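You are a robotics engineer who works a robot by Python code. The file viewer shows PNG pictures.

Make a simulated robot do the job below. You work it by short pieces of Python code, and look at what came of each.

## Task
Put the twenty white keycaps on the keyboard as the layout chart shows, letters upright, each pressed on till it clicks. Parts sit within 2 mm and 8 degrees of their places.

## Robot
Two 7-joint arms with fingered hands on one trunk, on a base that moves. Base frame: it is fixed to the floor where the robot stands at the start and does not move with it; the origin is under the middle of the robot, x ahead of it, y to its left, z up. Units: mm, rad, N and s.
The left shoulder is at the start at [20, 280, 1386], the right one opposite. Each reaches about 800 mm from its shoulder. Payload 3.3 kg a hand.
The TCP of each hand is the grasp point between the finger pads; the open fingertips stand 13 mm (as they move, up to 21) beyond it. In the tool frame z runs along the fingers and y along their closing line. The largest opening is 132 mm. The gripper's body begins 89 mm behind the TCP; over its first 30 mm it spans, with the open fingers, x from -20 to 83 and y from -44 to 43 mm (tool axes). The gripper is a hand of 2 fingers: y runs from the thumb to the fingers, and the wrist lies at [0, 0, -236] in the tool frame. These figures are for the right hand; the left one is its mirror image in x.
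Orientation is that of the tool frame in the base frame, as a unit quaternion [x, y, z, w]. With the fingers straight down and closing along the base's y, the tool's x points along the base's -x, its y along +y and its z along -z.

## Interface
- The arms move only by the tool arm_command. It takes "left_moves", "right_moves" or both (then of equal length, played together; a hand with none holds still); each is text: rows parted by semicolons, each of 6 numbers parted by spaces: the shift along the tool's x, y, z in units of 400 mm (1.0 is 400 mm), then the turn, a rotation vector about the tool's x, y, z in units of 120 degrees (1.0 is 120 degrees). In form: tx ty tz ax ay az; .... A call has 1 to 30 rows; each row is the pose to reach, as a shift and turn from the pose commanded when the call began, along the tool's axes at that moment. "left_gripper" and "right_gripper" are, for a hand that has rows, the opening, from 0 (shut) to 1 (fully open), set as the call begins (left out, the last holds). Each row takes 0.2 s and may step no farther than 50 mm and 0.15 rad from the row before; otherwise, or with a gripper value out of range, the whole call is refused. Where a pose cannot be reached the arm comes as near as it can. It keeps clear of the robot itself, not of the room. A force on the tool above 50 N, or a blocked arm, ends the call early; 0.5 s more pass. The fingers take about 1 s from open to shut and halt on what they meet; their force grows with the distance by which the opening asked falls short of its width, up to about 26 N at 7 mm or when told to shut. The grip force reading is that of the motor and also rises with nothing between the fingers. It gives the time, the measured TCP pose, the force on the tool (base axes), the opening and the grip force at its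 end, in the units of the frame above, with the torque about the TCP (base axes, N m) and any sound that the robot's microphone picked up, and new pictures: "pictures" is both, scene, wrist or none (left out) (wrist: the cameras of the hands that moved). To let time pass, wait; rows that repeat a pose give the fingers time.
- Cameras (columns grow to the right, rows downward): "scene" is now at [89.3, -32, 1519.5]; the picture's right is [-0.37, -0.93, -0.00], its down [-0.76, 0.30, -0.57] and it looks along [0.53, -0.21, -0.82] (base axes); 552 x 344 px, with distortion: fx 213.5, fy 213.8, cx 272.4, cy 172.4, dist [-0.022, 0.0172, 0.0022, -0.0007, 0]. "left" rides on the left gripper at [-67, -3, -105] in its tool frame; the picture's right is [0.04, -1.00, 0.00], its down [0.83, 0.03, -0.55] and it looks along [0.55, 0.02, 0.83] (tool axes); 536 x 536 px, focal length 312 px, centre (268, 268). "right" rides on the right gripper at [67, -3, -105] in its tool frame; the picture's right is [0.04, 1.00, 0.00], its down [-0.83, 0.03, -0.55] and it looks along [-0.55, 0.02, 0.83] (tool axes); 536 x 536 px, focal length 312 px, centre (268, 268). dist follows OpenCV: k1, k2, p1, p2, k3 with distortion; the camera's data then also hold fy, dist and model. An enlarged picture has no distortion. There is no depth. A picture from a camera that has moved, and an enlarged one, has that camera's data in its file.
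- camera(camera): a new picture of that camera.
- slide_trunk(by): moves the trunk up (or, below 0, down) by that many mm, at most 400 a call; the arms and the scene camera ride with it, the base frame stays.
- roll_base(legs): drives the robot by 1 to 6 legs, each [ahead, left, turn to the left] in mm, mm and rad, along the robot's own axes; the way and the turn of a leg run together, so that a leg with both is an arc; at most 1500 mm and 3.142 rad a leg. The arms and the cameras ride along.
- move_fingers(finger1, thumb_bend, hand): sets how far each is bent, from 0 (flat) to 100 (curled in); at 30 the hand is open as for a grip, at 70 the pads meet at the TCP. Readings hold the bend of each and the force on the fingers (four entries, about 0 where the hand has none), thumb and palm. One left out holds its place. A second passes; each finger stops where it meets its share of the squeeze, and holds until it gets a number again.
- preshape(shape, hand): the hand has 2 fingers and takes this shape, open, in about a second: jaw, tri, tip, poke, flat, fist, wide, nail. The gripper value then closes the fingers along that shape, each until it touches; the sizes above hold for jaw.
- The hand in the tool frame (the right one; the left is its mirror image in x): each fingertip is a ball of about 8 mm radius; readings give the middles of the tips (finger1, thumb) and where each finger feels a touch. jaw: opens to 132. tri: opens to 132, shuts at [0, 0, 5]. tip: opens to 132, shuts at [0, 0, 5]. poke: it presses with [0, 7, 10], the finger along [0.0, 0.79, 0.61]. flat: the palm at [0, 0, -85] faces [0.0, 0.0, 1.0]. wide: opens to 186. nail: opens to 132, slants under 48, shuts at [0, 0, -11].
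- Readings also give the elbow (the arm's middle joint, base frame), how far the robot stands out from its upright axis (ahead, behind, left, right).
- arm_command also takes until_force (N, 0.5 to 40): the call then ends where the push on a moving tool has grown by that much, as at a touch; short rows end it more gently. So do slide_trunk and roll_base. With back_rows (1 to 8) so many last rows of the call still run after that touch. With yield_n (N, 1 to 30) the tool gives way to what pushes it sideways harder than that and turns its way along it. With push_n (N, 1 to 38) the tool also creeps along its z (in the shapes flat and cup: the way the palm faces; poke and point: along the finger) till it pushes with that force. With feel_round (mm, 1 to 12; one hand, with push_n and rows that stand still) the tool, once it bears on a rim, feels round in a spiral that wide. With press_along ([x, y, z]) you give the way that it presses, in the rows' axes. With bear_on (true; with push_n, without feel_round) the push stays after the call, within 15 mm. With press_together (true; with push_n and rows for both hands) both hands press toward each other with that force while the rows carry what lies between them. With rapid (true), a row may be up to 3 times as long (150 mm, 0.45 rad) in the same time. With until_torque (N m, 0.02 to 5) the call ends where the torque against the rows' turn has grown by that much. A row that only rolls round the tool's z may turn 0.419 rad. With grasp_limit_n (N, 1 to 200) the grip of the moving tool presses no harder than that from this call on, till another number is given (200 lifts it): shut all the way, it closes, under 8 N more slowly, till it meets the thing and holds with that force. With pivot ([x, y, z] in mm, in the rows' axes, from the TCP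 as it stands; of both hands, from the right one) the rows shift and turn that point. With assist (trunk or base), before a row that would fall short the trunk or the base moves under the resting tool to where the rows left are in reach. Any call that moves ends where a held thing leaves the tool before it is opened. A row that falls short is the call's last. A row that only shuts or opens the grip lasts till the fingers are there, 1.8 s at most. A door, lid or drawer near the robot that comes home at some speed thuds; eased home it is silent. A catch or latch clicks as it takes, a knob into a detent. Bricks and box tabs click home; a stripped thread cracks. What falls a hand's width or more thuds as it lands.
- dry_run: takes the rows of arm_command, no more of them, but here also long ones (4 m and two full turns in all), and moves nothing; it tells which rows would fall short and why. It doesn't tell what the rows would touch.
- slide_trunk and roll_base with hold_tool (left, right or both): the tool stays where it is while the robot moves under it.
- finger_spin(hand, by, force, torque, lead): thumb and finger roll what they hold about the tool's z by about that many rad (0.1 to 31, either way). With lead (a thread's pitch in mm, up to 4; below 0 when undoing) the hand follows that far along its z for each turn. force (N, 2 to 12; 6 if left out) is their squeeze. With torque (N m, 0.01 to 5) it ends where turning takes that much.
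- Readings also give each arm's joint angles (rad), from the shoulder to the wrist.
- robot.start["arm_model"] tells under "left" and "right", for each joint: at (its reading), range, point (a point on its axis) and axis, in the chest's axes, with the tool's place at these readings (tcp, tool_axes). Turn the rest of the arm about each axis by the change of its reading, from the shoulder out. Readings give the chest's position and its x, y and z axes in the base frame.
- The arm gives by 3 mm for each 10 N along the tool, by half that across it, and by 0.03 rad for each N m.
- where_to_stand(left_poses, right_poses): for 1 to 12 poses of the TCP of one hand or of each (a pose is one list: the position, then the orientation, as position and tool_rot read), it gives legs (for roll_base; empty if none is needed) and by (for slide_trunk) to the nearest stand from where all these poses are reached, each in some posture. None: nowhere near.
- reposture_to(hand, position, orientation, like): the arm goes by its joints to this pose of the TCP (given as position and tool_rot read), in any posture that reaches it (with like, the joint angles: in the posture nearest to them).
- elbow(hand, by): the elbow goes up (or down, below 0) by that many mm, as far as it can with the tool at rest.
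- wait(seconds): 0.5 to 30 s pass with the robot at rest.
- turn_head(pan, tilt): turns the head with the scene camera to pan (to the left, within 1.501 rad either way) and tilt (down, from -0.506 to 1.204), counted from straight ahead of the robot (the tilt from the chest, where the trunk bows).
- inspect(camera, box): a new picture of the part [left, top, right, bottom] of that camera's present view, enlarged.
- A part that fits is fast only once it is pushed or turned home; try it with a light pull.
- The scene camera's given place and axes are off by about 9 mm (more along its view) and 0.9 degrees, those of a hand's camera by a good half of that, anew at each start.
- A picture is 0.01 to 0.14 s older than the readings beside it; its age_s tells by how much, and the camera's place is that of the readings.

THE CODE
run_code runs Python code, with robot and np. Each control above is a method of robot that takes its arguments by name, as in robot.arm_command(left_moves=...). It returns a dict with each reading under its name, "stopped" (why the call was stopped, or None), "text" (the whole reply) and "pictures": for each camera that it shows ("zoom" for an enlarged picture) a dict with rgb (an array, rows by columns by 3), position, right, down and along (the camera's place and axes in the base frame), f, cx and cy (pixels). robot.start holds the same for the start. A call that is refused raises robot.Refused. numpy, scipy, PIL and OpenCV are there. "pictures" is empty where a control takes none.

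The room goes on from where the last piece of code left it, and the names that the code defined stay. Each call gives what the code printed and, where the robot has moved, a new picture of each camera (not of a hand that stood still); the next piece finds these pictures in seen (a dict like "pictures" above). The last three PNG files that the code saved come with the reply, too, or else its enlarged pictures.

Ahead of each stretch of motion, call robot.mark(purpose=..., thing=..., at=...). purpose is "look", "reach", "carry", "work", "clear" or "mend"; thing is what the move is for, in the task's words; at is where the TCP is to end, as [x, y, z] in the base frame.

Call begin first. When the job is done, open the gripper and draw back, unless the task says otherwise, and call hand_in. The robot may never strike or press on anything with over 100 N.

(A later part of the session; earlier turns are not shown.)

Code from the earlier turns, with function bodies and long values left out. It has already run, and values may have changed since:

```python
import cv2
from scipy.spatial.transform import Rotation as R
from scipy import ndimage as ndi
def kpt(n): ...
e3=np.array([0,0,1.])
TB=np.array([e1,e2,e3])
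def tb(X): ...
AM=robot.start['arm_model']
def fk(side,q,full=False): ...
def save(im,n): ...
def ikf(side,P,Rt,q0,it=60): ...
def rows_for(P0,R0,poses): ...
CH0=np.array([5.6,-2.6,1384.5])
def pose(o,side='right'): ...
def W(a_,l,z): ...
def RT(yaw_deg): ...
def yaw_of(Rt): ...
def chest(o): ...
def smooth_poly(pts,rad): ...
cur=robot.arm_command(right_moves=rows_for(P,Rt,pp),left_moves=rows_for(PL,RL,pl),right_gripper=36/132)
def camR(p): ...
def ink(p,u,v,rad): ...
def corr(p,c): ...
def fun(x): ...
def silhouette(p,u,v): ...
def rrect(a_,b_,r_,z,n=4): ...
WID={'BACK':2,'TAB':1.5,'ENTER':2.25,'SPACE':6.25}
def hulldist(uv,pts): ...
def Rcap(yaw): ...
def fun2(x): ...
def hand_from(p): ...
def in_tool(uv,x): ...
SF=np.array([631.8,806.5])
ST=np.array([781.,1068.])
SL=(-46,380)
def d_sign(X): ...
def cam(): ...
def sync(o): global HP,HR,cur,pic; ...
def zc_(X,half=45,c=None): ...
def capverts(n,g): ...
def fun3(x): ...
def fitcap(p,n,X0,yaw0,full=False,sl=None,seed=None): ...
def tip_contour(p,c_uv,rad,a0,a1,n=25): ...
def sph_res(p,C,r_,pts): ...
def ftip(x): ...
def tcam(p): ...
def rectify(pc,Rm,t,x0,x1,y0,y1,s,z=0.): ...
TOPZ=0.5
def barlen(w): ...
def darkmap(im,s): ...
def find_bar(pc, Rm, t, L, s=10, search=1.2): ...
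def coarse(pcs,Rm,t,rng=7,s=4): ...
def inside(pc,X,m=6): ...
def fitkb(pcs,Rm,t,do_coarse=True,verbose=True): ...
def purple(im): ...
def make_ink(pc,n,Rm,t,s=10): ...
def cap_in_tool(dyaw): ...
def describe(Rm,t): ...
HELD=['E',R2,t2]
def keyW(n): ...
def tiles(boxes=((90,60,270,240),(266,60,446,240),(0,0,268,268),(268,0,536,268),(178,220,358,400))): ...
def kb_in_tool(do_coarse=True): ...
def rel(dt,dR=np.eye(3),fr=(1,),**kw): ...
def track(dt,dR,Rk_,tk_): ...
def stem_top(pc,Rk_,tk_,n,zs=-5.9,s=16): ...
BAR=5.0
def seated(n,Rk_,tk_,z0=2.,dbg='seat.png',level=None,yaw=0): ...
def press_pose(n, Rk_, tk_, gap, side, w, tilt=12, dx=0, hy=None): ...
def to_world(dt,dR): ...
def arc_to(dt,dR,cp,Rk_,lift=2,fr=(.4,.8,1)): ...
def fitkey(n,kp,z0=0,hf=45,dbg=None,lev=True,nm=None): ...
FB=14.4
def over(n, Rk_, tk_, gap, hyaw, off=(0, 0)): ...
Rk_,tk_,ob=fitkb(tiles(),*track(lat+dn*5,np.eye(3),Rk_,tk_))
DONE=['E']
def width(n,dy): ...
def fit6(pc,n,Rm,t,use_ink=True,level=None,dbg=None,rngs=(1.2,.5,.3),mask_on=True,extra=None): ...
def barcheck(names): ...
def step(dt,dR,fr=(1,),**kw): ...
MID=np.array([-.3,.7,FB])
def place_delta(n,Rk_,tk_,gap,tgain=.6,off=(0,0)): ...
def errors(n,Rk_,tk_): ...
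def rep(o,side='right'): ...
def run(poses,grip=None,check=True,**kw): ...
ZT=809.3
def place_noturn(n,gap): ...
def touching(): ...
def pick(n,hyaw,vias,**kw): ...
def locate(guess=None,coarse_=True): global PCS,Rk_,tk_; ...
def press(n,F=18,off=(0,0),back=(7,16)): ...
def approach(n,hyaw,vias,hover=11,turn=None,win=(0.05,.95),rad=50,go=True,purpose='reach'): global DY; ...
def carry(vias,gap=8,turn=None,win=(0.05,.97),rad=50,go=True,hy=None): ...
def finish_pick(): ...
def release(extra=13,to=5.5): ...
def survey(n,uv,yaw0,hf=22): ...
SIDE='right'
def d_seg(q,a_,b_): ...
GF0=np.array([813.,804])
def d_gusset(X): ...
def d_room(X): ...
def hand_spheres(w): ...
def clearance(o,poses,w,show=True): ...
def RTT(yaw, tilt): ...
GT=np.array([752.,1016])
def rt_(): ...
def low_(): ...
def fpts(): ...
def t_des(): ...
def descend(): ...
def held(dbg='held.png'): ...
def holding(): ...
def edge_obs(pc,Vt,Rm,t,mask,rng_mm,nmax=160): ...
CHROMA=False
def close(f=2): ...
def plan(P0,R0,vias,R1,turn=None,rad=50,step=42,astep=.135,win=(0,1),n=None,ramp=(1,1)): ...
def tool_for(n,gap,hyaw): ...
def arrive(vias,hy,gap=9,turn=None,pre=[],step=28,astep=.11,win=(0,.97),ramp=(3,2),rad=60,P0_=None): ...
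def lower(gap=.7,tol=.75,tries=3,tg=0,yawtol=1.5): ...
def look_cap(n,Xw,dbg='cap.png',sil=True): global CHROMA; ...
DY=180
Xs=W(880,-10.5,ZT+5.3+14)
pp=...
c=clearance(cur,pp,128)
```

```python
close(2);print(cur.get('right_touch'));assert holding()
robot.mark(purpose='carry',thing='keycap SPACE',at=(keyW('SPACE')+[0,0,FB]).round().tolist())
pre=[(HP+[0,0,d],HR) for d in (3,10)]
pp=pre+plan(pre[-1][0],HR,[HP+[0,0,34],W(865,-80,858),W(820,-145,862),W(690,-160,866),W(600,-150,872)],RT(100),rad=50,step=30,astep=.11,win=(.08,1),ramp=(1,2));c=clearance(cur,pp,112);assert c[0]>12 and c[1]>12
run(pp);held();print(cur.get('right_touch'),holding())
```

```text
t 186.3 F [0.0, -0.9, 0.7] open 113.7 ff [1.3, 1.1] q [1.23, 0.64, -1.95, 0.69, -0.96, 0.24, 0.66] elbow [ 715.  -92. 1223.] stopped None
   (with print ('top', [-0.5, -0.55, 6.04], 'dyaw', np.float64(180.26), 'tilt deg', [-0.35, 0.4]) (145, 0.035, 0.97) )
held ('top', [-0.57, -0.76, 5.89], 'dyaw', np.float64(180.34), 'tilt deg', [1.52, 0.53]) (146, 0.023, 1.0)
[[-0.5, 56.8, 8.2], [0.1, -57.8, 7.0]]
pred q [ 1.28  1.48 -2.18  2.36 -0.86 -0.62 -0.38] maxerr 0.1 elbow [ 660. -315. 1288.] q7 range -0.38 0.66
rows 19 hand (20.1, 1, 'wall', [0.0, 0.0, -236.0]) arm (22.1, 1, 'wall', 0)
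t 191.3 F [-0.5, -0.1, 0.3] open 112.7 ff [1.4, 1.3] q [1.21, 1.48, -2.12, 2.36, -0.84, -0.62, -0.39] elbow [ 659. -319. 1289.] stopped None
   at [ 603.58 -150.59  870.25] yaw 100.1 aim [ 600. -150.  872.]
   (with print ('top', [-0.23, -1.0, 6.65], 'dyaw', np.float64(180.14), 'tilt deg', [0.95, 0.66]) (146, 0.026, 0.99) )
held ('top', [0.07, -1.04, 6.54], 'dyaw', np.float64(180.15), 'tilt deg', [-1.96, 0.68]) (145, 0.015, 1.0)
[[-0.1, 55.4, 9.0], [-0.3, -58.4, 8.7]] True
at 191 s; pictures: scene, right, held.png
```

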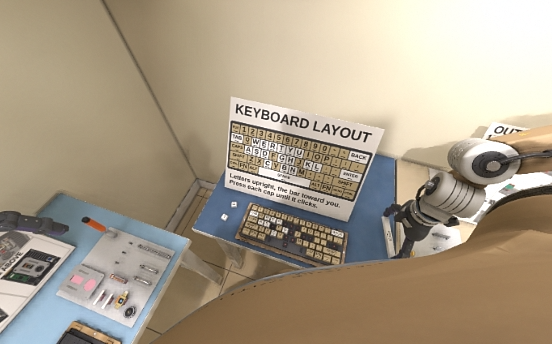

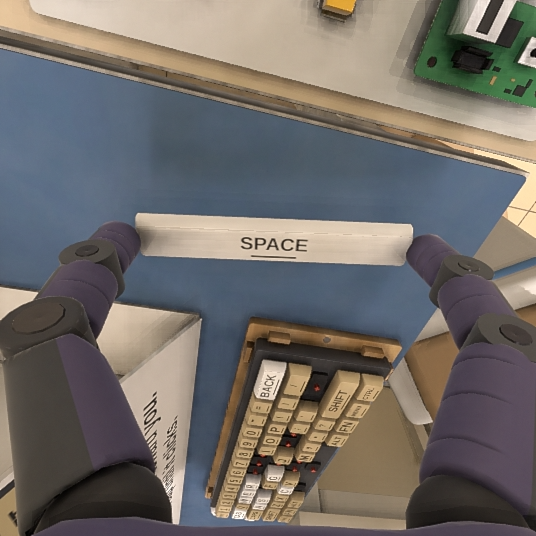

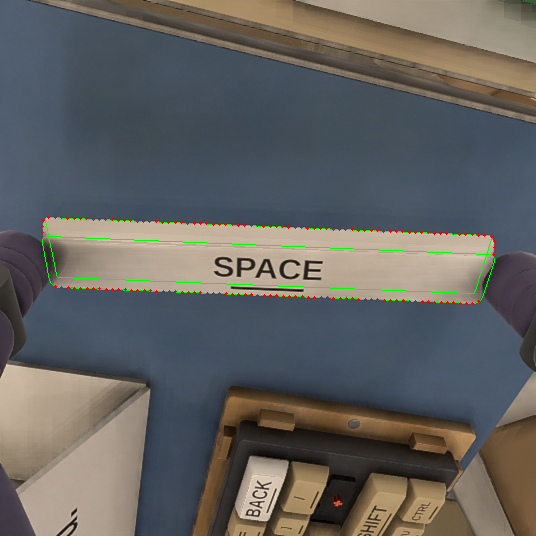

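```python
print(cur['right_fingertips'])
from scipy.interpolate import CubicSpline
def drift(q0_,poses,side='right',cz=1384.):
    c,A=chest(cur);c=np.array([c[0],c[1],cz]);q=np.array(q0_,float);Q=[]
    for P,Rt in poses:
        q,e,pts=ikf(side,A.T@(P-c),A.T@Rt,q);Q.append(q)
    Q=np.array(Q);Q=np.vstack([Q[:1],Q,Q[-1:]]);T=np.arange(len(Q))*.2;ts=np.arange(0,T[-1],.02)
    Qi=ndi.gaussian_filter1d(np.array([np.interp(ts,T,Q[:,k]) for k in range(7)]).T,4,axis=0,mode='nearest');V=np.gradient(Qi,.02,axis=0);tot=np.zeros(3);ab=0;acc=0
    for q,v in zip(Qi[::2],V[::2]):
        h=.02;P,Rt=fk(side,q);a_=(fk(side,q+v*h)[0]-2*P+fk(side,q-v*h)[0])/h**2;tot+=Rt.T@a_*.04;ab+=np.linalg.norm(a_)*.04
    return tot.round(),round(ab),round(float((V**2).sum()*.02),2)
def old(P0_,y0,vias,y1,**k): return [(W(*P0_),RT(y0))]+plan(W(*P0_),RT(y0),[W(*v) for v in vias],RT(y1),turn=y1-y0,**k)
for n,slip,q0_,ps,cz in [
 ('E',(.2,1.06),[1.08,1.07,-1.98,1.12,-.71,.1,2.2],old((832,-156,845),-77,[(720,-160,875),(565,-110,885),(550,110,885),(556,175,861)],90,rad=70,win=(.02,.93)),1384),
 ('R',(.14,.06),[.86,1.03,-1.99,1.86,-.6,-.59,.46],old((617,-87,816),49,[(617,-87,846),(580,-20,880),(555,152,873),(555,152,857)],90,win=(.1,.92)),1384),
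 ('BACK',(.17,.08),[.66,1.11,-2.14,2.02,-.19,-.79,-.47],old((534,-149,816),89,[(534,-149,846),(560,-70,872),(574,-19,873),(574,-19,857)],0,win=(.1,.92)),1384),
 ('TAB',(.04,1.1),[1,1.15,-2.07,1.56,-.52,-.22,.21],old((722,-148,816),48,[(722,-148,846),(680,-145,865),(570,-80,878),(557,235,874),(557,235,858)],0,win=(.1,.92)),1384),
 ('W',(0,1.8),[.98,1.05,-1.94,1.29,-.64,-.06,.25],old((781,-133,816),41,[(781,-133,846),(720,-135,865),(570,-90,878),(556,190,875),(556,190,859)],0,win=(.1,.92)),1384),
 ('S',(0,1.15),[.97,.84,-1.81,.79,-.78,.16,1.09],old((849,-110,816),-19,[(849,-110,850),(800,-135,865),(690,-140,868),(560,-90,878),(535,189,872)],0),1384),
 ('G1',(-.08,.68),[.89,.97,-1.09,.87,-1.19,-.26,.65],old((893,-112,841),-11,[(830,-140,860),(700,-150,865),(575,-90,878)],95,rad=70,step=26,astep=.11,ramp=(3,3)),1318),
 ('G2',(0,.42),[.47,1.29,-1.19,2.44,-1.19,-.71,-.02],old((578,-90,879),95,[(545,40,880),(535,131,870)],180,step=28,astep=.11,ramp=(3,2)),1318),
 ('SPACE',(.4,.65),[1.23,.64,-1.95,.69,-.96,.24,.66],pp,1318)]:
    print(n,'measured x,z',slip,'bias acceleration summed (tool axes), its size, joint speed squared',drift(q0_,ps,cz=cz))
```

```text
[[0.3, 63.1, 6.5], [-0.1, -64.5, 5.2]]
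E measured x,z (0.2, 1.06) bias acceleration summed (tool axes), its size, joint speed squared (array([  32.,   22., -181.]), 233, 2.78)
R measured x,z (0.14, 0.06) bias acceleration summed (tool axes), its size, joint speed squared (array([  22.,  -24., -111.]), 210, 1.54)
BACK measured x,z (0.17, 0.08) bias acceleration summed (tool axes), its size, joint speed squared (array([ 10., -43., -32.]), 63, 2.54)
TAB measured x,z (0.04, 1.1) bias acceleration summed (tool axes), its size, joint speed squared (array([ 140.,  -15., -241.]), 337, 4.32)
W measured x,z (0, 1.8) bias acceleration summed (tool axes), its size, joint speed squared (array([  86.,   -6., -265.]), 334, 4.2)
S measured x,z (0, 1.15) bias acceleration summed (tool axes), its size, joint speed squared (array([ 107.,   37., -384.]), 462, 4.45)
G1 measured x,z (-0.08, 0.68) bias acceleration summed (tool axes), its size, joint speed squared (array([ 112.,  -13., -113.]), 238, 1.77)
G2 measured x,z (0, 0.42) bias acceleration summed (tool axes), its size, joint speed squared (array([ 67., -42., -49.]), 141, 1.35)
SPACE measured x,z (0.4, 0.65) bias acceleration summed (tool axes), its size, joint speed squared (array([ 19., 135., -99.]), 216, 1.95)
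at 191 s; pictures: none, as the robot has not moved
```

```python
FBs=FB;FB=13.5
def arrive(vias,hy,gap=9,turn=None,pre=[],step=28,astep=.11,win=(0,.97),ramp=(3,2),rad=60):
    n=HELD[0];X,Rt=tool_for(n,gap,hy)
    if turn is None: turn=(hy-yaw_of(HR)+180)%360-180
    pp=pre+plan(pre[-1][0] if pre else HP,HR,vias+[X+[0,0,11]],Rt,turn=turn,win=win,rad=rad,step=step,astep=astep,ramp=ramp)+[(X+[0,0,d],Rt) for d in (4,0)];c=clearance(cur,pp,cur[SIDE+'_opening'])
    print('bias',drift(cur[SIDE+'_joint angles'],[(HP,HR)]+pp,SIDE,cur['chest position'][2]))
    assert c[0]>8 and c[1]>10 and len(pp)<=30,c
    o=run(pp);assert o['stopped'] is None and holding()
    print('kb',tb(locate()));held();return errors(n,Rk_,tk_)
KT=W(575.5,250.3,835.8)
arrive([W(530,-70,878),W(500,60,876)],180,step=15,ramp=(2,1),win=(0,.8),gap=10)
```

```text
pred q [ 1.33  0.17 -2.03  2.   -1.2  -0.42 -0.63] maxerr 0.2 elbow [ 668.   37. 1237.] q7 range -0.63 -0.06
rows 24 hand (41.8, 4, 'chart', [0.0, -64.0, 5.0]) arm (131.8, 11, 'chart', 12)
bias (array([  2.,   3., -55.]), 112, 1.02)
t 197.1 F [0.7, 0.0, -1.2] open 112.6 ff [1.1, 1.0] q [1.32, 0.17, -2.02, 2.03, -1.23, -0.45, -0.6] elbow [ 670.   37. 1232.] stopped None
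   at [497.01 120.84 861.13] yaw 179.9 aim [499.41 118.45 859.3 ]
bars 26 rms mm 0.014
kb [573.44 252.08 835.71]
   (with print ('top', [-0.12, -1.1, 7.07], 'dyaw', np.float64(179.91), 'tilt deg', [1.65, 0.38]) (142, 0.037, 0.96) )
held ('top', [0.17, -1.05, 7.11], 'dyaw', np.float64(179.99), 'tilt deg', [-2.07, 0.51]) (143, 0.022, 0.99)
cap base off stem [-0.83 -0.27 10.08] yaw -0.14 tilt [-0.13  1.78] finger gaps [11.37 12.24]
at 197 s; pictures: scene, right, held.png
```

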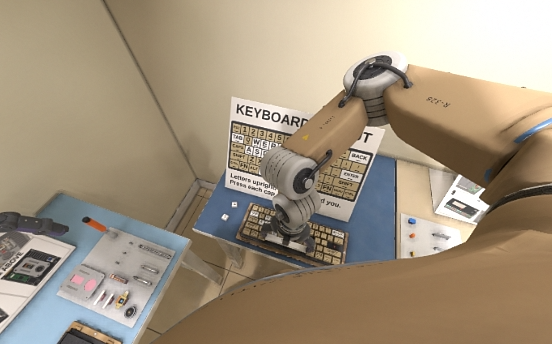

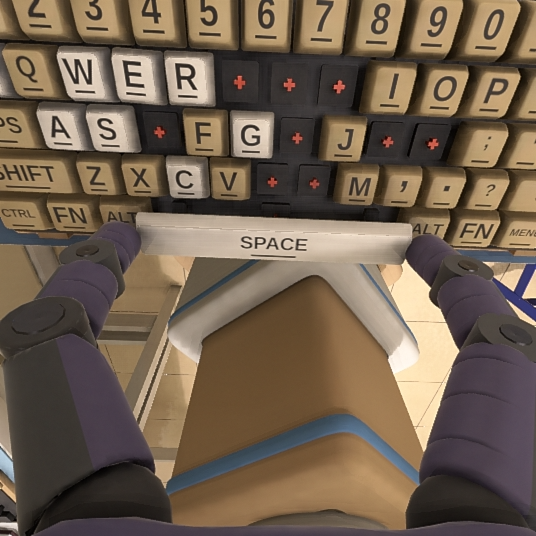

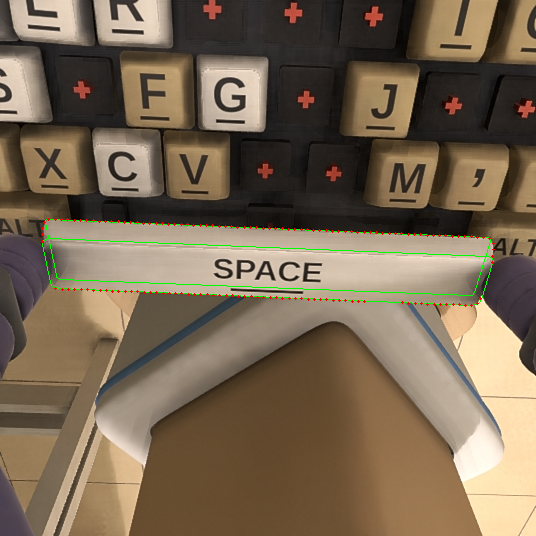

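```python
def seated(n,Rk_,tk_,z0=2.,dbg='seat.png',level=None,yaw=0):
    X=tk_+Rk_@(kpt(n)+[0,0,z0]);hf={1:45,1.5:55,2:65,2.25:70}.get(WID.get(n,1),165)
    p=zc_(HP+HR@X,hf);Rm=Rk_@R.from_rotvec([0,0,np.radians(yaw)]).as_matrix();pc=tcam(p);best=None
    for z in np.arange(-1.5,5.6,1.):
        b=find_bar(pc,Rm,tk_+Rk_@(kpt(n)+[0,-BAR,z+TOPZ]),min(barlen(WID.get(n,1)),19.),search=1.5)
        if b is not None and (best is None or np.hypot(*b[:2])<best[0]): best=(np.hypot(*b[:2]),z,b)
    X=tk_+Rk_@(kpt(n)+([best[2][0],best[2][1],best[1]] if best is not None else [0,0,.7]))
    R2,t2,q=fit6(pc,n,Rm,X,dbg=dbg,rngs=(.8,.5,.3),level=level)
    A=Rk_.T@R2;c=Rk_.T@(t2+R2[:,2]*TOPZ-tk_)-kpt(n);global SEAT
    SEAT=(c,np.degrees(np.arctan2(A[1,0],A[0,0])),np.degrees(A[:2,2]),q)
    print(n,'top off place',c.round(2),'yaw %.2f'%SEAT[1],'tilt',SEAT[2].round(2),q);return c,R2,t2
assert lower(tol=.65,yawtol=.45)
release(extra=14,to=14)
```

```text
cap base off stem [-0.83 -0.27 10.08] yaw -0.14 tilt [-0.13  1.78] finger gaps [11.37 12.24]
t 198.0 F [0.4, 1.1, 0.0] open 112.6 ff [1.1, 1.0] q [1.29, 0.17, -2.04, 1.99, -1.2, -0.47, -0.63] elbow [ 665.   33. 1227.] stopped None
bars 22 rms mm 0.012
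   asked [  0.83   0.28 -10.67] got [  0.94  -0.37 -10.82]
   (with print ('top', [0.09, -1.12, 6.74], 'dyaw', np.float64(179.84), 'tilt deg', [1.38, 0.32]) (148, 0.029, 0.96) )
held ('top', [0.4, -1.46, 6.54], 'dyaw', np.float64(180.06), 'tilt deg', [-0.94, 0.69]) (148, 0.006, 0.95)
cap base off stem [-0.27 -0.26 -0.16] yaw -0.07 tilt [-0.33  0.63] finger gaps [0.57 1.4 ]
t 199.6 F [0.2, -0.4, 0.7] open 128.1 ff [0.0, 0.0] q [1.32, 0.17, -2.02, 2.05, -1.24, -0.45, -0.58] elbow [ 669.   36. 1234.] stopped None
bars 26 rms mm 0.012
SPACE top off place [-0.16  0.18  1.29] yaw 0.48 tilt [ 0.06 -0.3 ] (160, 0.017, 0.85)
at 200 s; pictures: scene, right, held.png, seat.png
```

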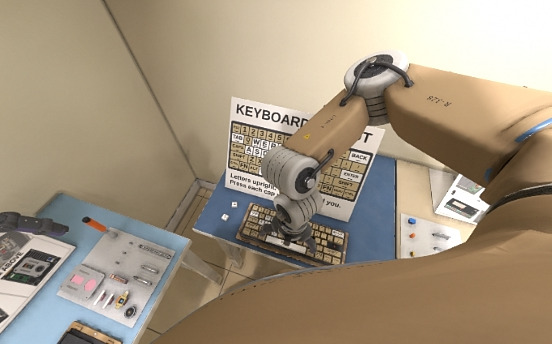

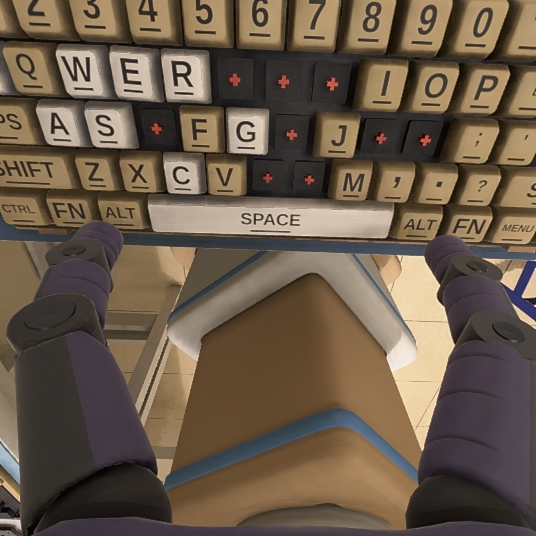

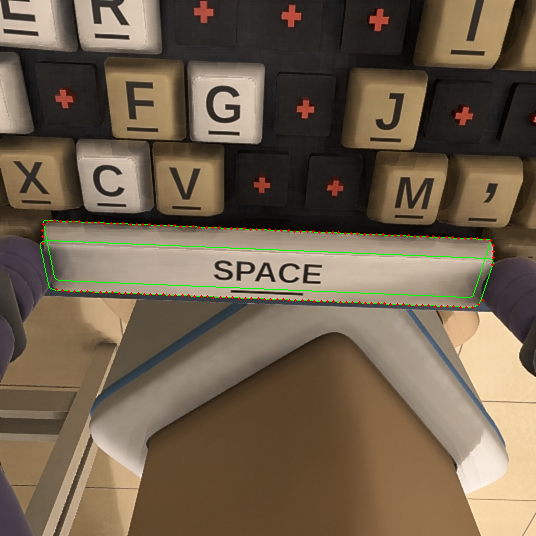

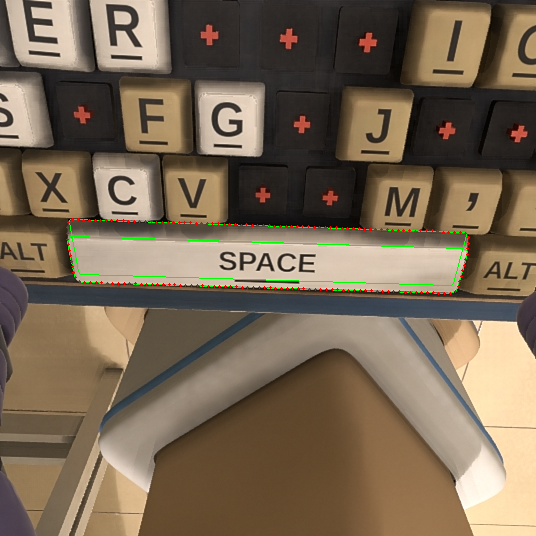

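```python
FB=FBs;GZ=6.6
def press(n,F=18,off=(0,0),back=(7,16)):
    ym=np.mean([t[1] for t in cur[SIDE+'_fingertips']]);M_=MID+[0,.7*ym,0];w=cur[SIDE+'_opening']
    now_=Rk_.T@(M_-tk_)-kpt(n);print('tips over key',now_,'mid',round(ym,1));g=now_[2]
    robot.mark(purpose='work',thing='keycap '+n,at=(HP-[0,0,g]).round().tolist())
    lat=Rk_@np.array([off[0]-now_[0],off[1]-now_[1],0]);dn=-Rk_[:,2]
    ds=([0,.3,.8,1.5,3,5.5] if w>80 else [0,.3] if w>40 else [0] if w>27 else [])+[max(0,g-5),g-2,g+.5,g+2.5,g+4.5,g+6.5,g+8.5,g+10,g+11.5,g+13,g+14.5];ds+=[ds[-1]-b for b in back]
    o=run([to_world(lat+dn*d,np.eye(3)) for d in ds],check=False,grip=0,grasp_limit_n=12,until_force=F,back_rows=len(back))
    if o.get('heard') and 'snap' in str(o.get('heard')) and n not in DONE: DONE.append(n)
    return o
press('SPACE');print(DONE)
locate();barcheck(DONE)
save(robot.inspect(camera='right',box=[120,100,440,300])['pictures']['zoom']['rgb'],'a.png')
```

```text
tips over key [ 2.37 -1.15 14.27] mid -0.8
t 203.8 F [0.9, -0.3, 0.0] open 55.2 ff [0.1, 0.0] q [1.34, 0.16, -2.03, 2.03, -1.22, -0.44, -0.58] elbow [ 668.   38. 1240.] stopped None
   > a touch in row 14; it went on from row 18
   > heard: snap
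['E', 'R', 'BACK', 'C', 'A', 'TAB', 'W', 'S', 'G', 'SPACE']
bars 28 rms mm 0.017
 bar E [-0.16 -0.02 -2.06] slope [-0.35 -0.11]
 bar R [ 0.   -0.03 -0.14] slope [-0.21 -0.11]
 bar BACK not seen
 bar C [ 0.03 -0.    0.16] slope [-0.24 -0.39]
 bar A [-0.05  0.01 -0.92] slope [-0.59 -0.25]
 bar TAB not seen
 bar W [ 0.02 -0.01  0.42] slope [-0.49 -0.11]
 bar S [0.06 0.   0.1 ] slope [-0.45 -0.25]
 bar G not seen
 bar SPACE not seen
at 207 s; pictures: scene, right, a.png
```

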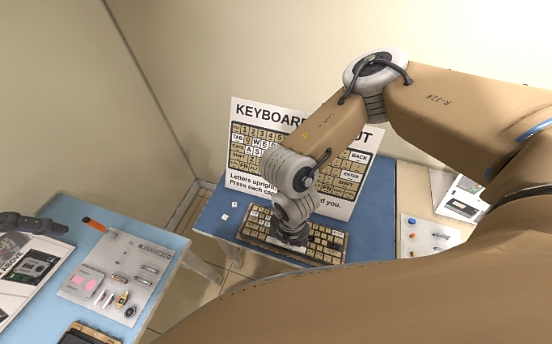

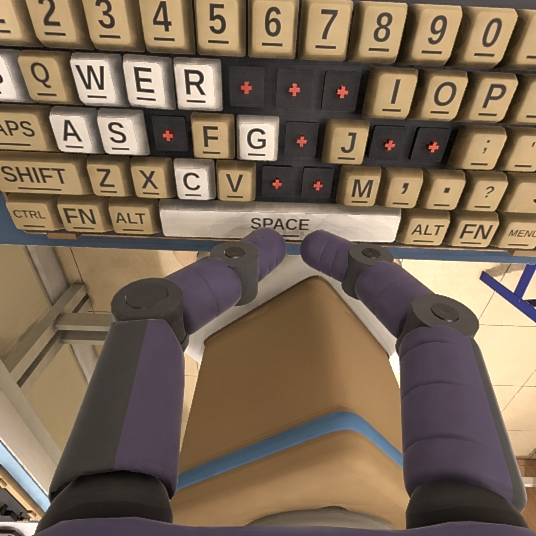

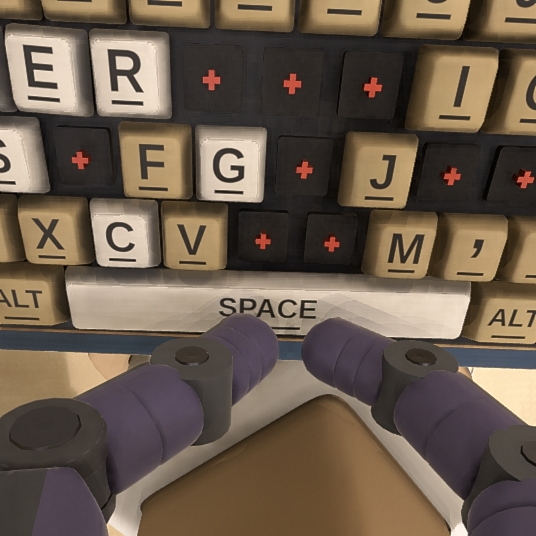

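```python
seated('G',Rk_,tk_,z0=0,dbg='a.png');seated('SPACE',Rk_,tk_,z0=0,dbg='b.png');seated('C',Rk_,tk_,z0=0,dbg=None)
sync(cur);o=robot.wait(seconds=.5) if False else None
print(cur['right_fingertips'],cur['stands out'],cur['robot x, y, heading'],tb([*cur['robot x, y, heading'][:2],0]))
```

```text
G top off place [-0.06 -0.12 -0.57] yaw 0.08 tilt [-0.57  0.15] (160, 0.02, 0.99)
SPACE top off place [0.01 0.05 0.26] yaw 0.66 tilt [0.   0.02] (131, 0.017, 0.86)
C top off place [ 0.   -0.13 -0.1 ] yaw 0.21 tilt [-0.36 -1.02] (160, 0.021, 1.0)
[[0.5, 43.8, 4.7], [-0.1, -27.0, 4.4]] [389.0, 298.0, 550.0, 369.0] [255.8, -27.0, 0.299] [245.82  75.73   0.  ]
at 207 s; pictures: a.png, b.png
```

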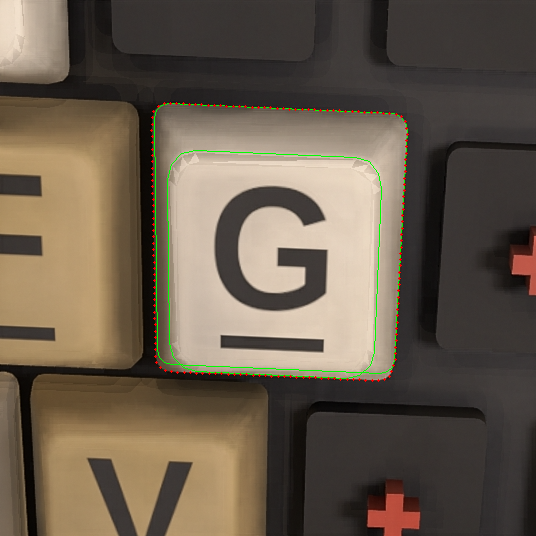

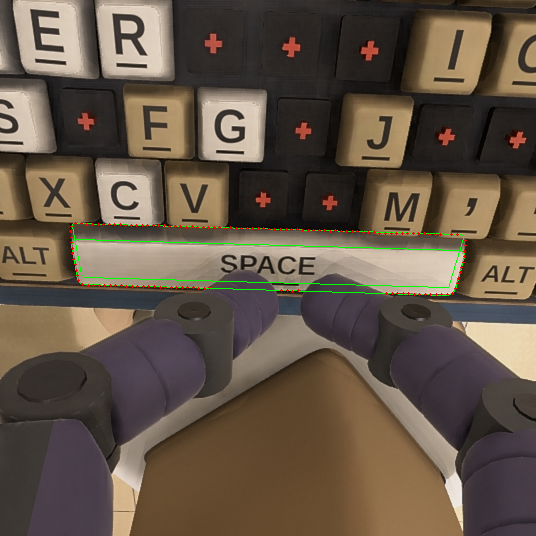

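```python
VFL=np.diag([-1.,-1,1])
PLn,RLn=pose(cur,'left');PRn,RRn=pose(cur,'right')
bx,by,bh=cur['robot x, y, heading'];czn=cur['chest position'][2]
def virtL(stand,a_,l,z,yaw,tilt=0):
    ca,cl,h,cz=stand;Rz=R.from_rotvec([0,0,bh-h]).as_matrix()
    P=Rz@np.array([a_-ca,l-cl,0])+[bx,by,z+czn-cz]
    return P,Rz@TB@RT(yaw)@R.from_rotvec([0,-np.radians(tilt),0]).as_matrix()@VFL
Rzb=R.from_rotvec([0,0,bh]).as_matrix();parkR=np.array([bx,by,0])+Rzb@np.array([290,-310,czn-200])
def testL(stand,pts):
    try:
        d=robot.dry_run(left_moves=rows_for(PLn,RLn,[virtL(stand,*p) for p in pts]),right_moves=rows_for(PRn,RRn,[(parkR,RRn)]*len(pts)))
        return [l[:230] for l in d['text'].split('\n') if 'fingertips' not in l]
    except robot.Refused as e: return 'REF '+str(e)
def over_(a_,l,yaw,key,kyaw,tilt=0):
    ka,kl=tb(keyW(key))[:2]
    return [(700,(l+kl)/2,1090,yaw/2+kyaw/2),(800,l,1098,yaw),(min(a_,880),l,1020,yaw,tilt),(a_,l,815,yaw,tilt),(min(a_,880),l,1020,yaw),(800,l,1098,yaw),(700,(l+kl)/2,1090,yaw/2+kyaw/2),(ka+25,kl,890,kyaw),(ka,kl,845,kyaw)]
for stand in [(270,95,np.radians(-40),1310),(255,110,np.radians(-48),1310),(255,110,np.radians(-48),1350),(240,130,np.radians(-58),1330)]:
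    ca,cl,h,cz=stand;print('STAND',stand,'shoulder',round(ca+15*np.cos(h)-280*np.sin(h)),round(cl+15*np.sin(h)+280*np.cos(h)))
    for n,a in [('Y',(912,84,-5,'Y',0,7)),('N',(919,334,0,'N',0,11)),('D',(874,340,4,'D',0)),('T',(859,293,-108,'T',0)),('ENTER',(923,245,-13,'ENTER',0,12)),('U',(864,127,104,'U',0))]:
        print('  ',n,testL(stand,[(600,100,1080,0)]+over_(*a)))
    print('   HL',testL(stand,[(600,100,1080,0),(580,200,900,0),(576,315,850,-68),(576,315,815,-68),(576,290,870,-60),(535,112,860,0),(530,300,870,60),(527,325,815,80),(527,300,870,60),(535,55,860,-90)]))
```

```text
STAND (270, 95, np.float64(-0.6981317007977318), 1310) shoulder 461 300
   Y ['left hand would fall short: row 1, 2, 3, 4, 5, 6, 7, 8, 9, 10 (row 1: joint 5, 7 at its end (1 is at the shoulder); short by 35.0 mm and 0.82 rad; another posture of the arm reaches the last pose; with assist the robot looks for a']
   N ['left hand would fall short: row 1, 2, 3, 4, 5, 6, 7, 8, 9, 10 (row 1: joint 5, 7 at its end (1 is at the shoulder); short by 35.0 mm and 0.82 rad; another posture of the arm reaches the last pose; with assist the robot looks for a']
   D ['left hand would fall short: row 1, 2, 3, 4, 5, 6, 7, 8, 9, 10 (row 1: joint 5, 7 at its end (1 is at the shoulder); short by 35.0 mm and 0.82 rad; another posture of the arm reaches the last pose; with assist the robot looks for a']
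   T ['left hand would fall short: row 1, 2, 3, 7, 8, 9, 10 (row 1: joint 5, 7 at its end (1 is at the shoulder); short by 35.0 mm and 0.82 rad; another posture of the arm reaches the last pose; with assist the robot looks for a place fr']
   ENTER ['left hand would fall short: row 1, 2, 3, 4, 5, 6, 7, 8, 9, 10 (row 1: joint 5, 7 at its end (1 is at the shoulder); short by 35.0 mm and 0.82 rad; another posture of the arm reaches the last pose; with assist the robot looks for a']
   U ['left hand would fall short: row 1, 2, 3, 8, 9, 10 (row 1: joint 5, 7 at its end (1 is at the shoulder); short by 35.0 mm and 0.82 rad; another posture of the arm reaches the last pose; with assist the robot looks for a place from ']
   HL ['left hand would fall short: row 1, 2, 3, 6, 7, 8, 9, 10 (row 1: joint 5, 7 at its end (1 is at the shoulder); short by 35.0 mm and 0.82 rad; another posture of the arm reaches the last pose; with assist the robot looks for a place']
STAND (255, 110, np.float64(-0.8377580409572782), 1310) shoulder 473 286
   Y ['left hand would fall short: row 1, 2, 3, 4, 5, 6, 7, 8, 9, 10 (row 1: joint 4, 5, 7 at its end (1 is at the shoulder); short by 27.0 mm and 0.716 rad; another posture of the arm reaches the last pose; with assist the robot looks f']
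   N ['left hand would fall short: row 1, 2, 3, 4, 5, 6, 7, 8, 9, 10 (row 1: joint 4, 5, 7 at its end (1 is at the shoulder); short by 27.0 mm and 0.716 rad; another posture of the arm reaches the last pose; with assist the robot looks f']
   D ['left hand would fall short: row 1, 2, 3, 4, 5, 6, 7, 8, 9, 10 (row 1: joint 4, 5, 7 at its end (1 is at the shoulder); short by 27.0 mm and 0.716 rad; another posture of the arm reaches the last pose; with assist the robot looks f']
   T ['left hand would fall short: row 1, 2, 3, 4, 5, 6, 7, 8, 9, 10 (row 1: joint 4, 5, 7 at its end (1 is at the shoulder); short by 27.0 mm and 0.716 rad; another posture of the arm reaches the last pose; with assist the robot looks f']
   ENTER ['left hand would fall short: row 1, 2, 3, 4, 5, 6, 7, 8, 9, 10 (row 1: joint 4, 5, 7 at its end (1 is at the shoulder); short by 27.0 mm and 0.716 rad; another posture of the arm reaches the last pose; with assist the robot looks f']
   U ['left hand would fall short: row 1, 2, 3, 8, 9, 10 (row 1: joint 4, 5, 7 at its end (1 is at the shoulder); short by 27.0 mm and 0.716 rad; another posture of the arm reaches the last pose; with assist the robot looks for a place f']
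   HL ['left hand would fall short: row 1, 2, 3, 4, 5, 6, 7, 8, 9, 10 (row 1: joint 4, 5, 7 at its end (1 is at the shoulder); short by 27.0 mm and 0.716 rad; another posture of the arm reaches the last pose; with assist the robot looks f']
STAND (255, 110, np.float64(-0.8377580409572782), 1350) shoulder 473 286
   Y ['left hand would fall short: row 1, 2, 3, 4, 5, 6, 7, 8, 9, 10 (row 1: joint 4, 5, 7 at its end (1 is at the shoulder); short by 35.0 mm and 0.698 rad; another posture of the arm reaches the last pose; with assist the robot looks f']
   N ['left hand would fall short: row 1, 2, 3, 4, 5, 6, 7, 8, 9, 10 (row 1: joint 4, 5, 7 at its end (1 is at the shoulder); short by 35.0 mm and 0.698 rad; another posture of the arm reaches the last pose; with assist the robot looks f']
   D ['left hand would fall short: row 1, 2, 3, 4, 5, 6, 7, 8, 9, 10 (row 1: joint 4, 5, 7 at its end (1 is at the shoulder); short by 35.0 mm and 0.698 rad; another posture of the arm reaches the last pose; with assist the robot looks f']
   T ['left hand would fall short: row 1, 2, 3, 4, 5, 7, 8, 9, 10 (row 1: joint 4, 5, 7 at its end (1 is at the shoulder); short by 35.0 mm and 0.698 rad; another posture of the arm reaches the last pose; with assist the robot looks for ']
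   ENTER ['left hand would fall short: row 1, 2, 3, 4, 5, 6, 7, 8, 9, 10 (row 1: joint 4, 5, 7 at its end (1 is at the shoulder); short by 35.0 mm and 0.698 rad; another posture of the arm reaches the last pose; with assist the robot looks f']
   U ['left hand would fall short: row 1, 2, 3, 8, 9, 10 (row 1: joint 4, 5, 7 at its end (1 is at the shoulder); short by 35.0 mm and 0.698 rad; another posture of the arm reaches the last pose; with assist the robot looks for a place f']
   HL ['left hand would fall short: row 1, 2, 3, 6, 7, 8, 9, 10 (row 1: joint 4, 5, 7 at its end (1 is at the shoulder); short by 35.0 mm and 0.698 rad; another posture of the arm reaches the last pose; with assist the robot looks for a p']
STAND (240, 130, np.float64(-1.0122909661567112), 1330) shoulder 485 266
   Y ['left hand would fall short: row 1, 2, 3, 4, 5, 6, 7, 8, 9, 10 (row 1: joint 3, 4 at its end (1 is at the shoulder); short by 41.0 mm and 0.855 rad; another posture of the arm reaches the last pose; with assist the robot looks for ']
   N ['left hand would fall short: row 1, 2, 3, 4, 5, 6, 7, 8, 9, 10 (row 1: joint 3, 4 at its end (1 is at the shoulder); short by 41.0 mm and 0.855 rad; another posture of the arm reaches the last pose; with assist the robot looks for ']
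   D ['left hand would fall short: row 1, 2, 3, 4, 5, 6, 7, 8, 9, 10 (row 1: joint 3, 4 at its end (1 is at the shoulder); short by 41.0 mm and 0.855 rad; another posture of the arm reaches the last pose; with assist the robot looks for ']
   T ['left hand would fall short: row 1, 2, 3, 4, 5, 6, 7, 8, 9, 10 (row 1: joint 3, 4 at its end (1 is at the shoulder); short by 41.0 mm and 0.855 rad; another posture of the arm reaches the last pose; with assist the robot looks for ']
   ENTER ['left hand would fall short: row 1, 2, 3, 4, 5, 6, 7, 8, 9, 10 (row 1: joint 3, 4 at its end (1 is at the shoulder); short by 41.0 mm and 0.855 rad; another posture of the arm reaches the last pose; with assist the robot looks for ']
   U ['left hand would fall short: row 1, 2, 3, 4, 5, 6, 8, 9, 10 (row 1: joint 3, 4 at its end (1 is at the shoulder); short by 41.0 mm and 0.855 rad; another posture of the arm reaches the last pose; with assist the robot looks for a p']
   HL ['left hand would fall short: row 1, 2, 3, 4, 5, 6, 7, 8, 9, 10 (row 1: joint 3, 4 at its end (1 is at the shoulder); short by 41.0 mm and 0.855 rad; another posture of the arm reaches the last pose; with assist the robot looks for ']
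at 207 s; pictures: scene
```

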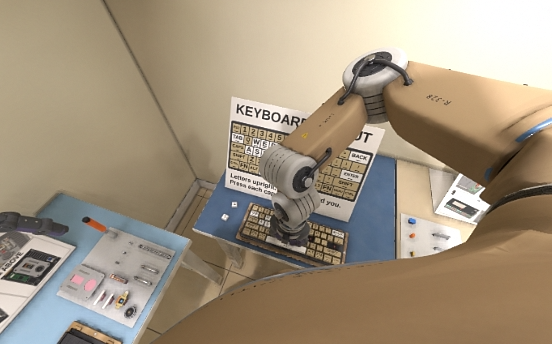

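```python
stand=(262,105,np.radians(-45),1320)
def simL(stand,pts,q=None,show=True):
    c,A=chest(cur);q=np.array(cur['left_joint angles']) if q is None else q;prev=None;ca,cl,h,cz=stand;Rz=R.from_rotvec([0,0,h-bh]).as_matrix()
    for p in pts:
        p=np.r_[p,0][:5];N=1 if prev is None else 8;worst=0
        for k in range(1,N+1):
            x=p if prev is None else prev+(p-prev)*k/N
            P,Rt=virtL(stand,*x);q,e,pt=ikf('left',A.T@(P-c),A.T@Rt,q);worst=max(worst,e)
        prev=p;Wp=((pt@A.T+c)-[bx,by,czn])@Rz.T+[ca,cl,cz]
        if show: print('    ',p.round(),q,'err',round(worst),'elbow',Wp[3].round(),'arm clear',round(d_room(np.vstack([np.linspace(Wp[5],Wp[4],4),np.linspace(Wp[4],Wp[3],9)]))[0].min()-50))
    return q
Rz=R.from_rotvec([0,0,stand[2]-bh]).as_matrix();p0=Rz@(PLn-[bx,by,0])+[stand[0],stand[1],stand[3]-czn];print(p0)
lead=[(*p0,135),(640,150,1050,250),(580,150,900,360)]
q1=simL(stand,lead)
simL(stand,[(580,150,900,360)]+[(a[0],a[1],a[2],a[3]+360,*a[4:]) for a in over_(919,334,0,'N',0,11)],q1)
simL(stand,[(580,150,900,360)]+[(a[0],a[1],a[2],a[3]+360,*a[4:]) for a in over_(912,84,-5,'Y',0,7)],q1)
```

```text
[ 684.88  110.06 1136.4 ]
     [ 685.  110. 1136.  135.    0.] [ 2.24  0.84 -1.89  2.26 -1.45  0.46 -1.76] err 0 elbow [ 739.  311. 1446.] arm clear 162
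     [ 640  150 1050  250    0] [ 2.4   0.65 -2.55  2.49 -0.86  0.14  0.42] err 10 elbow [ 719.  283. 1481.] arm clear 182
     [580 150 900 360   0] [ 1.72  0.39 -2.54  2.4  -0.77 -0.52  2.5 ] err 11 elbow [ 739.  167. 1336.] arm clear 159
     [580 150 900 360   0] [ 1.72  0.39 -2.54  2.4  -0.77 -0.52  2.5 ] err 0 elbow [ 739.  167. 1336.] arm clear 159
     [ 700.  218. 1090.  360.    0.] [ 2.7   1.14 -2.55  2.49 -1.32  0.31  1.96] err 14 elbow [ 714.  420. 1431.] arm clear 187
     [ 800  334 1098  360    0] [ 2.44  1.26 -2.55  1.8  -1.45  0.22  1.21] err 84 elbow [ 728.  425. 1384.] arm clear 62
     [ 880  334 1020  360   11] [ 2.52  1.55 -2.55  1.74 -1.45 -0.15  0.96] err 76 elbow [ 703.  477. 1323.] arm clear 57
     [919 334 815 360  11] [ 1.44  1.14 -2.53  1.24 -0.41  0.06  1.07] err 0 elbow [ 751.  382. 1278.] arm clear 27
     [ 880  334 1020  360    0] [ 2.37  1.41 -2.49  1.51 -1.45  0.12  0.83] err 0 elbow [ 719.  453. 1348.] arm clear 21
     [ 800  334 1098  360    0] [ 2.44  1.26 -2.55  1.8  -1.45  0.22  1.21] err 84 elbow [ 728.  425. 1384.] arm clear 62
     [ 700.  218. 1090.  360.    0.] [ 2.67  1.16 -2.5   2.49 -1.35  0.31  1.96] err 77 elbow [ 716.  421. 1426.] arm clear 185
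     [543. 103. 890. 360.   0.] [ 1.69  0.13 -2.48  2.3  -0.77 -0.44  2.71] err 15 elbow [ 695.  101. 1332.] arm clear 185
     [518. 103. 845. 360.   0.] [ 1.52  0.03 -2.5   2.17 -0.76 -0.52  2.72] err 0 elbow [ 676.   84. 1282.] arm clear 177
     [580 150 900 360   0] [ 1.72  0.39 -2.54  2.4  -0.77 -0.52  2.5 ] err 0 elbow [ 739.  167. 1336.] arm clear 159
     [ 700.  100. 1090.  358.    0.] [ 2.45  0.64 -2.49  2.22 -0.94  0.36  2.11] err 0 elbow [ 711.  284. 1493.] arm clear 190
     [ 800   84 1098  355    0] [ 2.35  0.63 -2.54  1.76 -1.02  0.51  1.67] err 0 elbow [ 723.  270. 1474.] arm clear 101
     [ 880   84 1020  355    7] [ 2.07  0.64 -2.54  1.49 -0.93  0.31  1.5 ] err 0 elbow [ 749.  248. 1414.] arm clear 50
     [912  84 815 355   7] [ 1.37  0.44 -2.54  0.77 -0.56  0.39  1.42] err 0 elbow [ 736.  187. 1242.] arm clear 18
     [ 880   84 1020  355    0] [ 2.01  0.6  -2.54  1.31 -0.96  0.52  1.39] err 0 elbow [ 749.  234. 1403.] arm clear 21
     [ 800   84 1098  355    0] [ 2.29  0.67 -2.43  1.74 -1.13  0.47  1.63] err 0 elbow [ 731.  275. 1460.] arm clear 101
     [ 700.  100. 1090.  358.    0.] [ 2.34  0.73 -2.3   2.21 -1.11  0.34  2.09] err 0 elbow [ 729.  293. 1466.] arm clear 172
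     [581. 117. 890. 360.   0.] [ 1.63  0.4  -2.38  2.28 -0.89 -0.44  2.49] err 0 elbow [ 738.  165. 1315.] arm clear 152
     [556. 117. 845. 360.   0.] [ 1.47  0.31 -2.4   2.17 -0.85 -0.54  2.49] err 0 elbow [ 722.  145. 1269.] arm clear 140
at 207 s; pictures: none, as the robot has not moved
```

```python
def over_(a_,l,yaw,key,kyaw,tilt=0):
    ka,kl=tb(keyW(key))[:2];lc=min(l,130)*.6+min(kl,130)*.4
    return [(640,min(kl,125),1000,kyaw),(730,lc,1095,yaw*.5+kyaw*.5),(830,lc*.5+l*.5,1095,yaw),(min(a_,880),l,980,yaw,tilt),(a_,l,815,yaw,tilt),(min(a_,880),l,815,yaw),(min(a_,880),l,980,yaw),(830,lc*.5+l*.5,1095,yaw),(730,lc,1095,yaw*.5+kyaw*.5),(640,min(kl,125),1000,kyaw),(ka+15,kl,885,kyaw),(ka,kl,845,kyaw)]
CASES=[('Y',(912,84,355,'Y',360,7)),('N',(919,334,360,'N',360,11)),('D',(874,340,364,'D',360)),('T',(859,293,252,'T',360)),('ENTER',(923,245,347,'ENTER',360,12)),('U',(864,127,374,'U',270)),('K',(870,199,299,'K',90)),('K2',(870,199,389,'K',180))]
for stand in [(272,90,np.radians(-50),1385),(272,90,np.radians(-50),1405),(280,115,np.radians(-45),1390)]:
    ca,cl,h,cz=stand;print('STAND',stand,'shoulder',round(ca+15*np.cos(h)-280*np.sin(h)),round(cl+15*np.sin(h)+280*np.cos(h)))
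    lead=[(640,80,1100,210),(600,80,1000,290),(570,100,890,360)]
    for n,a in CASES: print('  ',n,testL(stand,lead+over_(*a)))
    print('   HL',testL(stand,lead+[(576,280,870,320),(576,315,850,292),(576,315,815,292),(576,290,870,300),(535,112,860,360),(530,300,870,280),(527,325,815,260),(527,300,870,260),(535,55,860,90)]))
```

```text
STAND (272, 90, np.float64(-0.8726646259971648), 1385) shoulder 496 258
   Y ['left hand would fall short: row 3, 4, 5, 6, 7, 8, 9, 10, 11, 12, 13, 14, 15 (row 3: joint 3, 7 at its end (1 is at the shoulder); short by 16.0 mm and 0.698 rad; another posture of the arm reaches the last pose; with assist the ro']
   N ['left hand would fall short: row 3, 4, 5, 6, 7, 8, 9, 10, 11, 12, 13, 14, 15 (row 3: joint 3, 7 at its end (1 is at the shoulder); short by 16.0 mm and 0.698 rad; another posture of the arm reaches the last pose; with assist the ro']
   D ['left hand would fall short: row 3, 4, 5, 6, 7, 8, 9, 10, 11, 12, 13, 14, 15 (row 3: joint 3, 7 at its end (1 is at the shoulder); short by 16.0 mm and 0.698 rad; another posture of the arm reaches the last pose; with assist the ro']
   T ['left hand would fall short: row 3, 4, 5, 13, 14, 15 (row 3: joint 3, 7 at its end (1 is at the shoulder); short by 16.0 mm and 0.698 rad; another posture of the arm reaches the last pose; with assist the robot looks for a place fr']
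   ENTER ['left hand would fall short: row 3, 4, 5, 6, 7, 8, 9, 10, 11, 12, 13, 14, 15 (row 3: joint 3, 7 at its end (1 is at the shoulder); short by 16.0 mm and 0.698 rad; another posture of the arm reaches the last pose; with assist the ro']
   U ['left hand would fall short: row 3, 4, 5, 6, 7, 8, 9, 10, 11, 12, 13 (row 3: joint 3, 7 at its end (1 is at the shoulder); short by 16.0 mm and 0.698 rad; another posture of the arm reaches the last pose; with assist the robot look']
   K ['left hand would fall short: row 3, 4 (row 3: joint 3, 7 at its end (1 is at the shoulder); short by 16.0 mm and 0.698 rad; another posture of the arm reaches the last pose; with assist the robot looks for a place from which the ro']
   K2 ['left hand would fall short: row 3, 4, 6, 7, 8, 9, 10, 11, 12 (row 3: joint 3, 7 at its end (1 is at the shoulder); short by 16.0 mm and 0.698 rad; another posture of the arm reaches the last pose; with assist the robot looks for a']
   HL ['left hand would fall short: row 3, 4, 5, 8, 9 (row 3: joint 3, 7 at its end (1 is at the shoulder); short by 16.0 mm and 0.698 rad; another posture of the arm reaches the last pose; with assist the robot looks for a place from whi']
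STAND (272, 90, np.float64(-0.8726646259971648), 1405) shoulder 496 258
   Y ['left hand would fall short: row 3, 4, 5, 6, 7, 8, 9, 10, 11, 12, 13, 14, 15 (row 3: joint 3, 7 at its end (1 is at the shoulder); short by 17.0 mm and 0.75 rad; another posture of the arm reaches the last pose; with assist the rob']
   N ['left hand would fall short: row 3, 4, 5, 6, 7, 8, 9, 10, 11, 12, 13, 14, 15 (row 3: joint 3, 7 at its end (1 is at the shoulder); short by 17.0 mm and 0.75 rad; another posture of the arm reaches the last pose; with assist the rob']
   D ['left hand would fall short: row 3, 4, 5, 6, 7, 8, 9, 10, 11, 12, 13, 14, 15 (row 3: joint 3, 7 at its end (1 is at the shoulder); short by 17.0 mm and 0.75 rad; another posture of the arm reaches the last pose; with assist the rob']
   T ['left hand would fall short: row 3, 4, 5, 13, 14, 15 (row 3: joint 3, 7 at its end (1 is at the shoulder); short by 17.0 mm and 0.75 rad; another posture of the arm reaches the last pose; with assist the robot looks for a place fro']
   ENTER ['left hand would fall short: row 3, 4, 5, 6, 7, 8, 9, 10, 11, 12, 13, 14, 15 (row 3: joint 3, 7 at its end (1 is at the shoulder); short by 17.0 mm and 0.75 rad; another posture of the arm reaches the last pose; with assist the rob']
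   U ['left hand would fall short: row 3, 4, 5, 6, 7, 8, 9, 10, 11, 12, 13 (row 3: joint 3, 7 at its end (1 is at the shoulder); short by 17.0 mm and 0.75 rad; another posture of the arm reaches the last pose; with assist the robot looks']
   K ['left hand would fall short: row 3, 4 (row 3: joint 3, 7 at its end (1 is at the shoulder); short by 17.0 mm and 0.75 rad; another posture of the arm reaches the last pose; with assist the robot looks for a place from which the row']
   K2 ['left hand would fall short: row 3, 4, 6, 7, 8, 9, 10, 11, 12 (row 3: joint 3, 7 at its end (1 is at the shoulder); short by 17.0 mm and 0.75 rad; another posture of the arm reaches the last pose; with assist the robot looks for a ']
   HL ['left hand would fall short: row 3, 4, 5, 8, 9 (row 3: joint 3, 7 at its end (1 is at the shoulder); short by 17.0 mm and 0.75 rad; another posture of the arm reaches the last pose; with assist the robot looks for a place from whic']
STAND (280, 115, np.float64(-0.7853981633974483), 1390) shoulder 489 302
   Y ['left hand would fall short: row 3, 4, 5, 6, 7, 8, 9, 10, 11, 12, 13, 14, 15 (row 3: joint 3, 7 at its end (1 is at the shoulder); short by 17.0 mm and 0.698 rad; another posture of the arm reaches the last pose; with assist the ro']
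   N ['left hand would fall short: row 3, 4, 5, 6, 7, 8, 9, 10, 11, 12, 13, 14, 15 (row 3: joint 3, 7 at its end (1 is at the shoulder); short by 17.0 mm and 0.698 rad; another posture of the arm reaches the last pose; with assist the ro']
   D ['left hand would fall short: row 3, 4, 5, 6, 7, 8, 9, 10, 11, 12, 13, 14, 15 (row 3: joint 3, 7 at its end (1 is at the shoulder); short by 17.0 mm and 0.698 rad; another posture of the arm reaches the last pose; with assist the ro']
   T ['left hand would fall short: row 3, 4, 5, 13, 14, 15 (row 3: joint 3, 7 at its end (1 is at the shoulder); short by 17.0 mm and 0.698 rad; another posture of the arm reaches the last pose; with assist the robot looks for a place fr']
   ENTER ['left hand would fall short: row 3, 4, 5, 6, 7, 8, 9, 10, 11, 12, 13, 14, 15 (row 3: joint 3, 7 at its end (1 is at the shoulder); short by 17.0 mm and 0.698 rad; another posture of the arm reaches the last pose; with assist the ro']
   U ['left hand would fall short: row 3, 4, 5, 6, 7, 8, 9, 10, 11, 12, 13 (row 3: joint 3, 7 at its end (1 is at the shoulder); short by 17.0 mm and 0.698 rad; another posture of the arm reaches the last pose; with assist the robot look']
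   K ['left hand would fall short: row 3, 4 (row 3: joint 3, 7 at its end (1 is at the shoulder); short by 17.0 mm and 0.698 rad; another posture of the arm reaches the last pose; with assist the robot looks for a place from which the ro']
   K2 ['left hand would fall short: row 3, 4, 6, 7, 8, 9, 10, 11, 12 (row 3: joint 3, 7 at its end (1 is at the shoulder); short by 17.0 mm and 0.698 rad; another posture of the arm reaches the last pose; with assist the robot looks for a']
   HL ['left hand would fall short: row 3, 4, 5, 8, 9 (row 3: joint 3, 7 at its end (1 is at the shoulder); short by 17.0 mm and 0.698 rad; another posture of the arm reaches the last pose; with assist the robot looks for a place from whi']
at 207 s; pictures: scene
```

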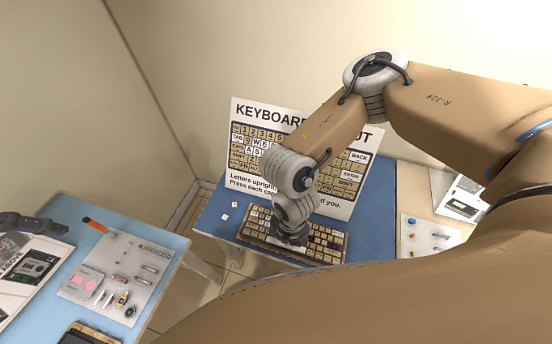

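```python
import inspect as _i
p=robot.camera(camera='scene')['pictures']['scene'];save(cv2.resize(p['rgb'],None,fx=2,fy=2,interpolation=cv2.INTER_CUBIC),'s.png')
save(robot.camera(camera='left')['pictures']['left']['rgb'],'l.png');save(robot.camera(camera='right')['pictures']['right']['rgb'],'r.png')
for s in ('left','right'):
    print(s,np.round(AM[s]['range'],2).tolist());print(np.round(AM[s]['at'],2).tolist());print(np.round(AM[s]['point'],1).tolist());print(np.round(AM[s]['axis'],2).tolist(),AM[s]['tcp'])
print(CH0, SF,ST,SL,GF0,GT)
import glob;print(sorted(glob.glob('*.png')))
```

```text
left [[-1.15, 2.97], [-0.4, 2.57], [-2.57, 2.57], [0.03, 2.51], [-1.47, 1.47], [-2.01, 2.01], [-3.0, 3.0]]
[2.18, -0.25, -1.63, 1.55, -1.35, 0.59, -1.29]
[[15.5, 216.6, 0.6], [15.5, 282.7, 0.5], [84.6, 261.2, 49.4], [241.3, 183.7, 158.0], [234.5, -15.3, 138.2], [272.8, -26.2, 79.8], [273.2, -26.3, 24.8]]
[[0.0, -1.0, 0.0], [-0.58, 0.0, 0.82], [-0.79, 0.25, -0.56], [0.59, 0.06, -0.81], [-0.79, 0.23, -0.56], [0.27, 0.96, -0.0], [-0.01, 0.0, 1.0]] [274.5, -26.8, -156.6]
right [[-1.15, 2.97], [-0.4, 2.57], [-2.57, 2.57], [0.03, 2.51], [-1.47, 1.47], [-2.01, 2.01], [-3.0, 3.0]]
[1.93, 0.79, -1.76, 2.29, -1.46, 0.24, 1.49]
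[[15.5, -211.7, 1.3], [15.5, -277.8, 1.5], [72.9, -339.7, 23.7], [227.2, -464.7, 77.6], [276.1, -271.3, 62.7], [293.1, -272.9, -6.0], [293.5, -273.1, -60.9]]
[[0.0, -1.0, 0.0], [0.36, -0.0, -0.93], [0.66, -0.71, 0.25], [-0.23, 0.13, 0.96], [0.97, -0.08, 0.24], [0.08, 1.0, -0.0], [0.01, -0.0, -1.0]] [294.7, -273.6, -242.3]
[   5.6   -2.6 1384.5] [631.8 806.5] [ 781. 1068.] (-46, 380) [813. 804.] [ 752. 1016.]
['a.png', 'b.png', 'b0.png', 'b1.png', 'b2.png', 'c.png', 'cap.png', 'caps_top.png', 'fit.png', 'floor.png', 'held.png', 'kb.png', 'l.png', 'r.png', 's.png', 'seat.png', 'tips.png', 'top.png', 'tops.png']
at 207 s; pictures: s.png, l.png, r.png
```

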